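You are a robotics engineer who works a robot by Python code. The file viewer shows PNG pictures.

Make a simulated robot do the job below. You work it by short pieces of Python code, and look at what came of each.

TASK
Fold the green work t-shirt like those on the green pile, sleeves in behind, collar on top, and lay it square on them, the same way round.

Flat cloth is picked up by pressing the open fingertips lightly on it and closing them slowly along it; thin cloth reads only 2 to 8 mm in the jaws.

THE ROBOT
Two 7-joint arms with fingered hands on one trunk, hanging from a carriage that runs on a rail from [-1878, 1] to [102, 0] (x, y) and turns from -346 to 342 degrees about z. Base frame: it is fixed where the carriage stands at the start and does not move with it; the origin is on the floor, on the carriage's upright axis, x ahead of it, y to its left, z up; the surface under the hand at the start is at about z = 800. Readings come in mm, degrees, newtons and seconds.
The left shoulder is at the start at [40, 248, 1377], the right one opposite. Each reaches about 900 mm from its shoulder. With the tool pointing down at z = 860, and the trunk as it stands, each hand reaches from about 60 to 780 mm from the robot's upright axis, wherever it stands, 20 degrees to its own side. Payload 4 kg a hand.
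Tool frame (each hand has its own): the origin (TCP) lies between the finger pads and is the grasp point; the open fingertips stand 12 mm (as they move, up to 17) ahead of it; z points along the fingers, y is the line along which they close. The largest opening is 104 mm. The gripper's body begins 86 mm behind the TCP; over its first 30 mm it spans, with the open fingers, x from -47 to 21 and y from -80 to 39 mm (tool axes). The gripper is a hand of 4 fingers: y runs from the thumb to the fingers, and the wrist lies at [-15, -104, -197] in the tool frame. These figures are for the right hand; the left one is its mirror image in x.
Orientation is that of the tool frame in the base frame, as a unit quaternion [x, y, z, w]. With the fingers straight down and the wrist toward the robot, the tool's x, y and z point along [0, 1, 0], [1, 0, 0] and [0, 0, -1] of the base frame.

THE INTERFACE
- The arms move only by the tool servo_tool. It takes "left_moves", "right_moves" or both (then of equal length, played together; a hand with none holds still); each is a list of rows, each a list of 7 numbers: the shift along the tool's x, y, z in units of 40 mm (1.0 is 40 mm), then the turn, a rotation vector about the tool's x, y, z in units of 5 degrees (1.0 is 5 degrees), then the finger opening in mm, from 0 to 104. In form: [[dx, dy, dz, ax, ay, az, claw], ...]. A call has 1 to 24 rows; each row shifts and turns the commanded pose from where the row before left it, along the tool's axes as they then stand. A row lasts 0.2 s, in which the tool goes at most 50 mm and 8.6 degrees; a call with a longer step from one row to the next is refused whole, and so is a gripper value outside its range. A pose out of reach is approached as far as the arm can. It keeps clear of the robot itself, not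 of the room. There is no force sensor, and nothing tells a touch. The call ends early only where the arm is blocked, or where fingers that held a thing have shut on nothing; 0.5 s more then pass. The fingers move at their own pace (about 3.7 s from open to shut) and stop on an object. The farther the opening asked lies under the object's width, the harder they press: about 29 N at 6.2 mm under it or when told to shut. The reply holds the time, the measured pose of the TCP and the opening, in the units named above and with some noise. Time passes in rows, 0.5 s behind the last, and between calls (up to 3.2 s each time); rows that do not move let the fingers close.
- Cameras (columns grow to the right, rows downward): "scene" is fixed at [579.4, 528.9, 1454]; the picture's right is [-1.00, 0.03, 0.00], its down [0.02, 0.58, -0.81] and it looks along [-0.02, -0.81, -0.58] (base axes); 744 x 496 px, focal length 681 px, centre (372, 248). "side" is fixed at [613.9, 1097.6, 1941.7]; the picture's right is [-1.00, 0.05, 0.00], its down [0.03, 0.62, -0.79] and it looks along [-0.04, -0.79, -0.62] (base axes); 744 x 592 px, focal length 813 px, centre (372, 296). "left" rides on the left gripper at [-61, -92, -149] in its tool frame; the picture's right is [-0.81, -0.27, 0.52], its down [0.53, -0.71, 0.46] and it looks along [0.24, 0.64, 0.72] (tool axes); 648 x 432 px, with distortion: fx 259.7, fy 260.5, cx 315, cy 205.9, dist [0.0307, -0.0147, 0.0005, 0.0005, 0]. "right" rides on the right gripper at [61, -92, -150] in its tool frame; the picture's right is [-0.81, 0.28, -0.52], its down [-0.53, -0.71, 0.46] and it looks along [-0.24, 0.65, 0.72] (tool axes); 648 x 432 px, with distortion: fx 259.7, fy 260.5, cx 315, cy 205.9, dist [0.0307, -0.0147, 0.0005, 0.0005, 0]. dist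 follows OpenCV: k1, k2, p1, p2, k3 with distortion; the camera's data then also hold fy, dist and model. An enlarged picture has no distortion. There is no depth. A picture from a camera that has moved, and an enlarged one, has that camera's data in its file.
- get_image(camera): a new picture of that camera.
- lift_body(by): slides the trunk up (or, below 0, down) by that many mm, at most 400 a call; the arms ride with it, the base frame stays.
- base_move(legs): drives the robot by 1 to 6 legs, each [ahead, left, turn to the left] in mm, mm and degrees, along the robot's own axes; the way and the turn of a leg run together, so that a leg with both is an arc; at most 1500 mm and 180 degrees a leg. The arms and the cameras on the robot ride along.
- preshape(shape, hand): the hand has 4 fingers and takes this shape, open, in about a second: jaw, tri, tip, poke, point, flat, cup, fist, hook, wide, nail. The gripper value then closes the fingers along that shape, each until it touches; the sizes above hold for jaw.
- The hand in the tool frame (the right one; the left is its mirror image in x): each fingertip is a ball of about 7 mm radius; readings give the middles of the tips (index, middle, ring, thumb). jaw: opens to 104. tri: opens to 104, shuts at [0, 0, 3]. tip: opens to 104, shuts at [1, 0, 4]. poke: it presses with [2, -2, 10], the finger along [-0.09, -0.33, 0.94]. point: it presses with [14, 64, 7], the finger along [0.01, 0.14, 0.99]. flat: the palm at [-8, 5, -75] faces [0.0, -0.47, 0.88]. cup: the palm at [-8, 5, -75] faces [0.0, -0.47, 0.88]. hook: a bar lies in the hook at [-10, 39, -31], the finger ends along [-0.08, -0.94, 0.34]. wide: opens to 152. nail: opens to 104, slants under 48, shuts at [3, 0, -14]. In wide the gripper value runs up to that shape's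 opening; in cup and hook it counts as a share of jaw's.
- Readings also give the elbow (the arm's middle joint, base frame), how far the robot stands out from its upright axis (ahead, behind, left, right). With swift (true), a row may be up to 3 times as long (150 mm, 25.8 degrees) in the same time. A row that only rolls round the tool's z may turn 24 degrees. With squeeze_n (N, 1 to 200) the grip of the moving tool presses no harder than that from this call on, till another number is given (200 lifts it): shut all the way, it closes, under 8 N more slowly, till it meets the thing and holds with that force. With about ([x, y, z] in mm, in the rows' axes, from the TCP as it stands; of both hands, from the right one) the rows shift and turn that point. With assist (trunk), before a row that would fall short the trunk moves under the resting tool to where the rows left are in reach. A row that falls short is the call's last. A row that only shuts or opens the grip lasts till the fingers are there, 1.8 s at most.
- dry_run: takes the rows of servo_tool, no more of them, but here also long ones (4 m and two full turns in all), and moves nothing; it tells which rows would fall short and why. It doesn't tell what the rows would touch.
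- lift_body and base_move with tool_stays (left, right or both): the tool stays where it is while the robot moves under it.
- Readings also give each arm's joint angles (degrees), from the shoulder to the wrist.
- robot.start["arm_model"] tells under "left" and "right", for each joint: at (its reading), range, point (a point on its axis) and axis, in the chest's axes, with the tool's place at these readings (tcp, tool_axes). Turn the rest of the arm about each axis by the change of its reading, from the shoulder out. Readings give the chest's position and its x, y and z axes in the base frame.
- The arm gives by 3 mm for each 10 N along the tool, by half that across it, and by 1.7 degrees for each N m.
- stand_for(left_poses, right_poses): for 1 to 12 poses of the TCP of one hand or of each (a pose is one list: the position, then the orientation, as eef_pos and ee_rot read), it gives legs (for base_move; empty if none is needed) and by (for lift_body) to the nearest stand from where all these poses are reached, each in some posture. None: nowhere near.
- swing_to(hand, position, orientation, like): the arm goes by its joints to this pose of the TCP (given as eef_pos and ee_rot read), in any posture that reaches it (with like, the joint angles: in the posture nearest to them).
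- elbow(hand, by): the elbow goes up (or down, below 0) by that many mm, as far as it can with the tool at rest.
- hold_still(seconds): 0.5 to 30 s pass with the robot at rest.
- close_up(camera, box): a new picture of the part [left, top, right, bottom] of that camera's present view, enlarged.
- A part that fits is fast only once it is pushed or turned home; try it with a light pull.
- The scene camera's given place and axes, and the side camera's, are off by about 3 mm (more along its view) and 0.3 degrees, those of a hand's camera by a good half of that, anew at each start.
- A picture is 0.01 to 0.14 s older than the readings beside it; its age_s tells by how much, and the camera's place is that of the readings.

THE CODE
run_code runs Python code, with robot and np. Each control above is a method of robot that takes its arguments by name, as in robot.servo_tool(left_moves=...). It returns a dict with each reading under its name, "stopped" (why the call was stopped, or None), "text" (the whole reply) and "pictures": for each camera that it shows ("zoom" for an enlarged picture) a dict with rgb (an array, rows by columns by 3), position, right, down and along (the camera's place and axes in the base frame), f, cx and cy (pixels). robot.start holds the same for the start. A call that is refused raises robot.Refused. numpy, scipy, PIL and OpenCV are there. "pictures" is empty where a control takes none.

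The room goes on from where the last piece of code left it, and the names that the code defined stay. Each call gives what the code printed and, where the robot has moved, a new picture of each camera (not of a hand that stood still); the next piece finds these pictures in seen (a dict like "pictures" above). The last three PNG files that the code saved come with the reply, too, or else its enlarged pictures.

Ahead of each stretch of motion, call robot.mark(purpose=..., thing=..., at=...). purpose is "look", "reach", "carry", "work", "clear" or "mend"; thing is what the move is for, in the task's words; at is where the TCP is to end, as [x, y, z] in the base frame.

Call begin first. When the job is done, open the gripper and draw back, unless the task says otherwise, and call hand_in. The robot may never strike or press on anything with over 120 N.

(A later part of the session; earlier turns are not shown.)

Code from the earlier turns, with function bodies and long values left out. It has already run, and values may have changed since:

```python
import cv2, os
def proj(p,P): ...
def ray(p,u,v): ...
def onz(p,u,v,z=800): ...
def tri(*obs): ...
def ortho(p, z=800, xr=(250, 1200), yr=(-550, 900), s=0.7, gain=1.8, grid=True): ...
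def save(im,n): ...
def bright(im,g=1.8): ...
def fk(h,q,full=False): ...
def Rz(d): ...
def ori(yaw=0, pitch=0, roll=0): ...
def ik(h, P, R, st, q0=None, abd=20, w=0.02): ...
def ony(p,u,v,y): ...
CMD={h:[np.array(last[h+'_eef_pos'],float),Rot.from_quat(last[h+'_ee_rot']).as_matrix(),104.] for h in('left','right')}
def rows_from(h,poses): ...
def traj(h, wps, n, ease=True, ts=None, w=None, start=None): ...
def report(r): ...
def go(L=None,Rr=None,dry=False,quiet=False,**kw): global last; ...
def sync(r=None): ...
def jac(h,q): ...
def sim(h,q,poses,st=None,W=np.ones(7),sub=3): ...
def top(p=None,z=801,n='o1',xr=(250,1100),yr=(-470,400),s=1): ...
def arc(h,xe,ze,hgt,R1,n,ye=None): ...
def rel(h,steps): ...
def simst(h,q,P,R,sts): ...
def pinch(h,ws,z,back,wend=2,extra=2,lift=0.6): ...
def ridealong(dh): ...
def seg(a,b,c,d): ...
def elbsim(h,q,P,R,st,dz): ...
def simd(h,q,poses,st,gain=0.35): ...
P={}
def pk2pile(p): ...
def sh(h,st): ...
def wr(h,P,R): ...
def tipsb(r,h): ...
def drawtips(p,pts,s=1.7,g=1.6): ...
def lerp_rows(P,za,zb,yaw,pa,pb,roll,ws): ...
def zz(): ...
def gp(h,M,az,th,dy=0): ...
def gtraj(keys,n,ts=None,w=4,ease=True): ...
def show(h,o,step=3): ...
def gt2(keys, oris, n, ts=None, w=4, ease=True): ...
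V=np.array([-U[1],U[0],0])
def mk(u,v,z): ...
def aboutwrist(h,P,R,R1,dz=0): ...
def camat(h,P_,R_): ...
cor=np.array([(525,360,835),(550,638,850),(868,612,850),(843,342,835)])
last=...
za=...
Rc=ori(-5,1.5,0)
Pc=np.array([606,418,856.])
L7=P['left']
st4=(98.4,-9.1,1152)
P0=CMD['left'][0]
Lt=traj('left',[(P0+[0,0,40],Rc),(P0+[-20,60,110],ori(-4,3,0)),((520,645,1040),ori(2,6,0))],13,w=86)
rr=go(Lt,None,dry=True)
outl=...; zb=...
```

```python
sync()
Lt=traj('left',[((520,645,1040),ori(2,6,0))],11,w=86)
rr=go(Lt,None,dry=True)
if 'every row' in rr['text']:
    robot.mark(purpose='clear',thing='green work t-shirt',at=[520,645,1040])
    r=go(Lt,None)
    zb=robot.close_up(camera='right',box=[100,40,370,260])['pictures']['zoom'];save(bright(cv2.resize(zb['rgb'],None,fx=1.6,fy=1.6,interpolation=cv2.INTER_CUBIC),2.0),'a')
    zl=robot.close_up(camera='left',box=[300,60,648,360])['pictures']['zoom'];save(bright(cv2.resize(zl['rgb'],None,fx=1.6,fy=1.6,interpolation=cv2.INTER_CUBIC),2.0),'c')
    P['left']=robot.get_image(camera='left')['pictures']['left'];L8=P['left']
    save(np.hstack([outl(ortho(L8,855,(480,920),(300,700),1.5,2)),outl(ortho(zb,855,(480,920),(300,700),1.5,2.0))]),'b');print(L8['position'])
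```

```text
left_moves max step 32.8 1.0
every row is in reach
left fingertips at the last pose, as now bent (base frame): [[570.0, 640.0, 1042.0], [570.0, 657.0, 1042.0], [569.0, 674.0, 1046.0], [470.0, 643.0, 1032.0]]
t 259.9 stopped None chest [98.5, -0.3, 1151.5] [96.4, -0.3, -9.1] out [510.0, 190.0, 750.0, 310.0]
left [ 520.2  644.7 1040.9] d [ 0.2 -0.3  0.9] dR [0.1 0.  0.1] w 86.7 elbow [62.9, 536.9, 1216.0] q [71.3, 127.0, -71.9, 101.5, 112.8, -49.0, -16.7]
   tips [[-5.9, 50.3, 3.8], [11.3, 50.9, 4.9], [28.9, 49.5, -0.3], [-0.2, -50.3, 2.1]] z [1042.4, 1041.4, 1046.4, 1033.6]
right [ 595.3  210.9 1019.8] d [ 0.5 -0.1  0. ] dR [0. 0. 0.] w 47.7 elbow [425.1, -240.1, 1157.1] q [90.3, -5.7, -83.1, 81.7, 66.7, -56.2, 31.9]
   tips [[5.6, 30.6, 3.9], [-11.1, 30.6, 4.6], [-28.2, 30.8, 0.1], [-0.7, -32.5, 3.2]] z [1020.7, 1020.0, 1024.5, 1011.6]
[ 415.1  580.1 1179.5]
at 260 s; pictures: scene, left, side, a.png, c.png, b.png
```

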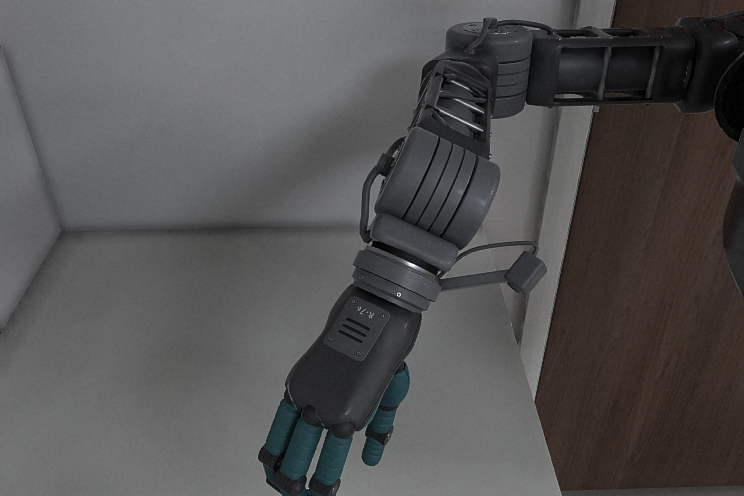

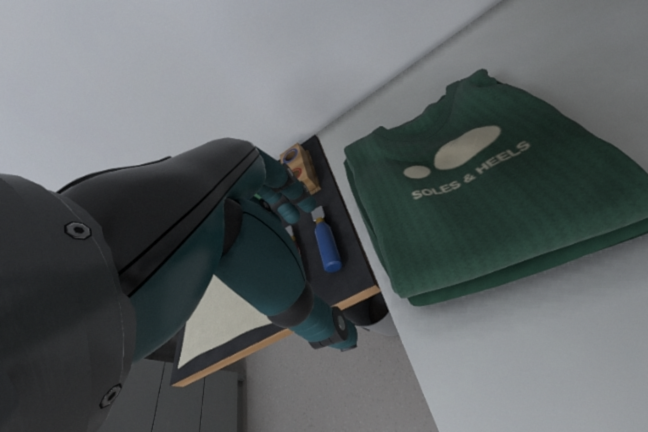

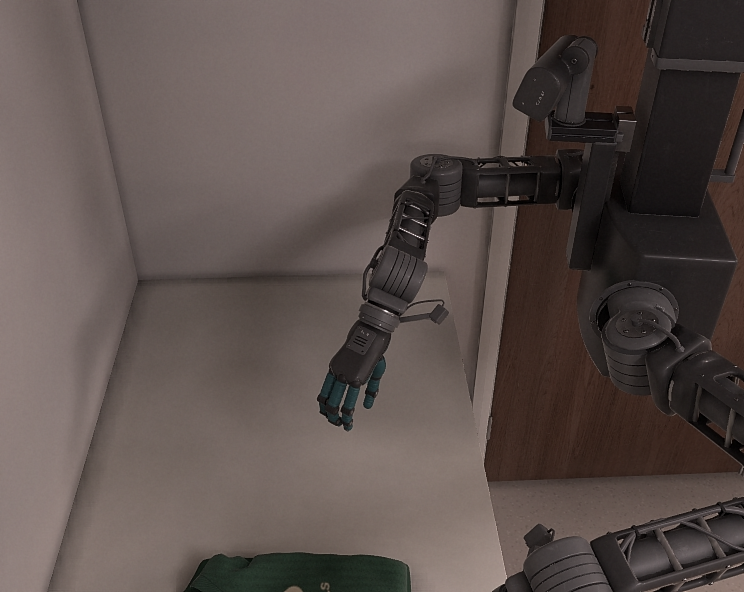

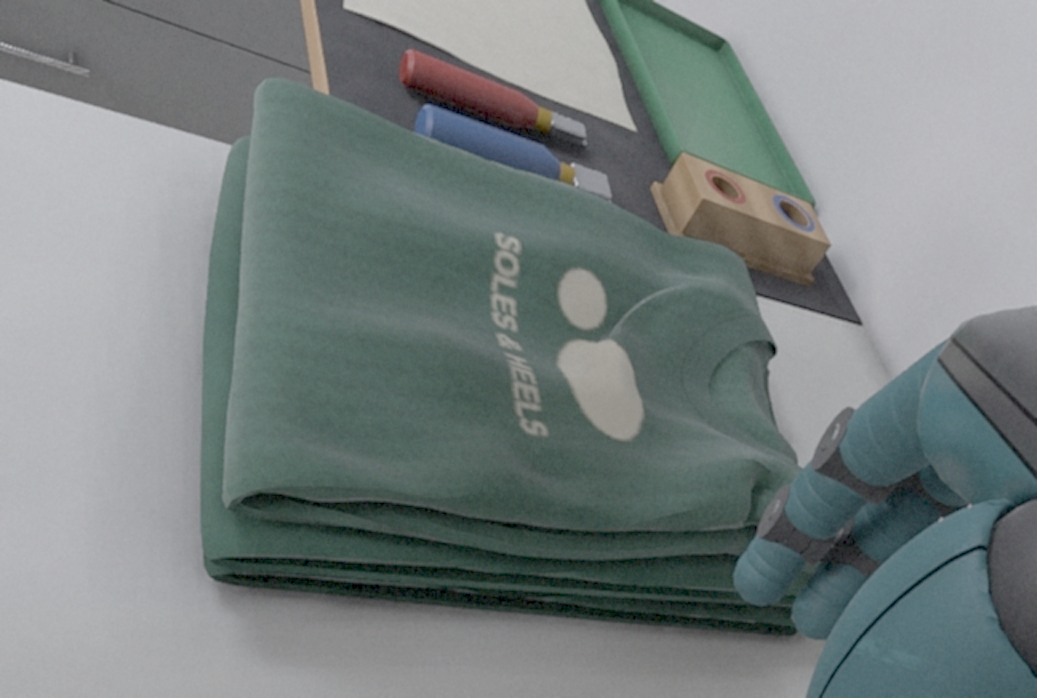

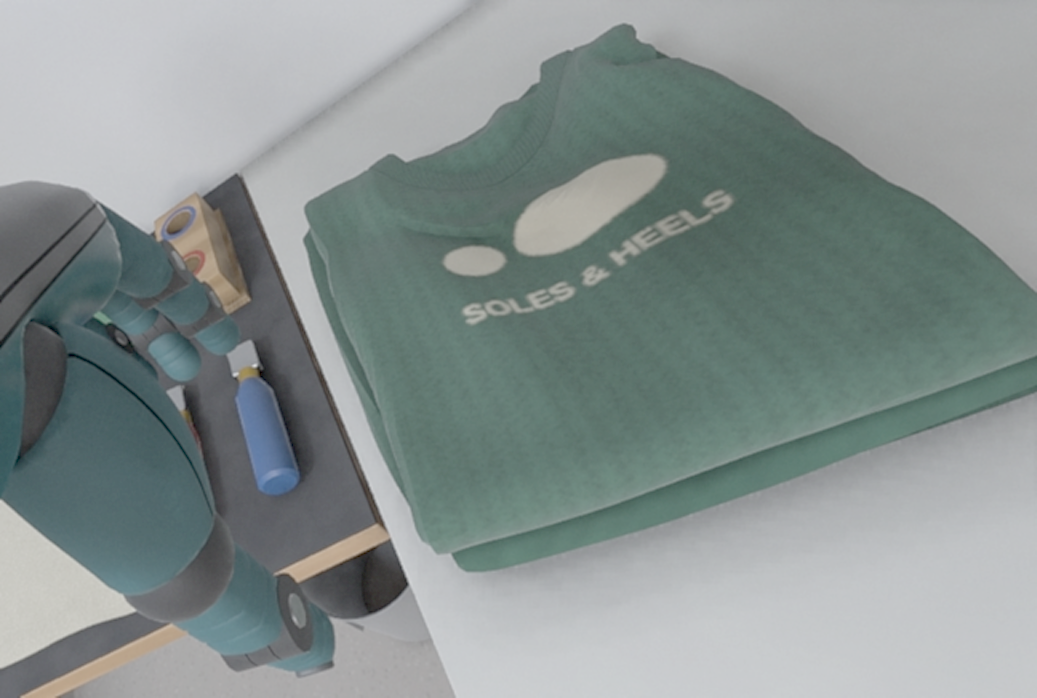

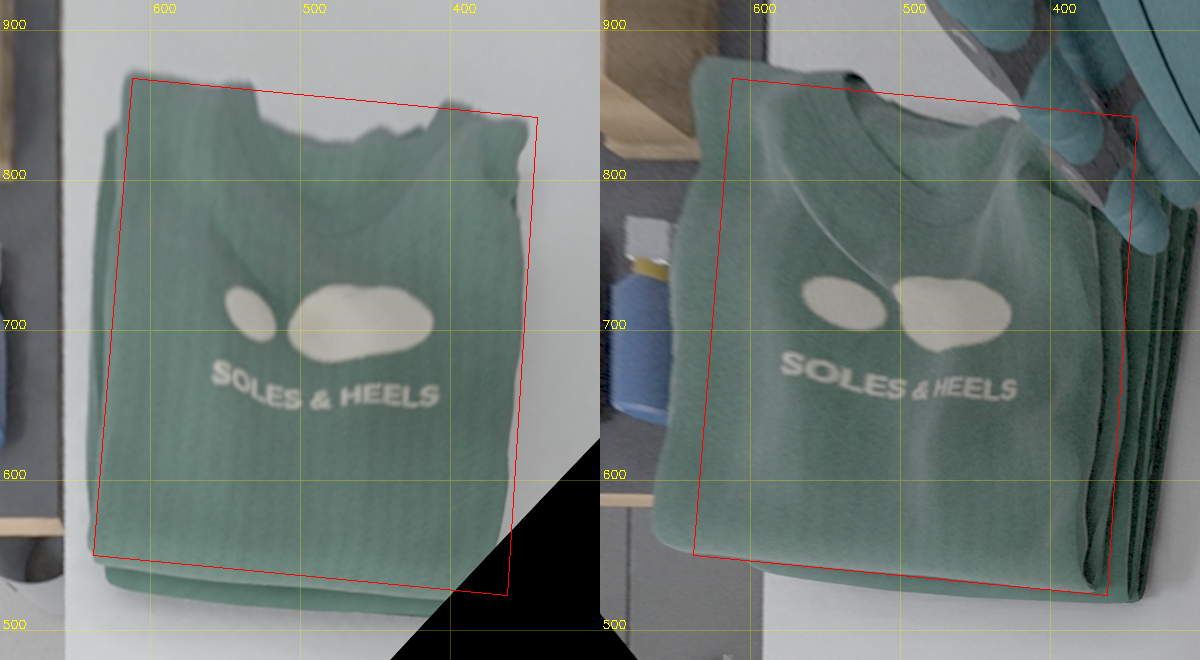

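Request:
hand_in()

```text
Handed in.
```

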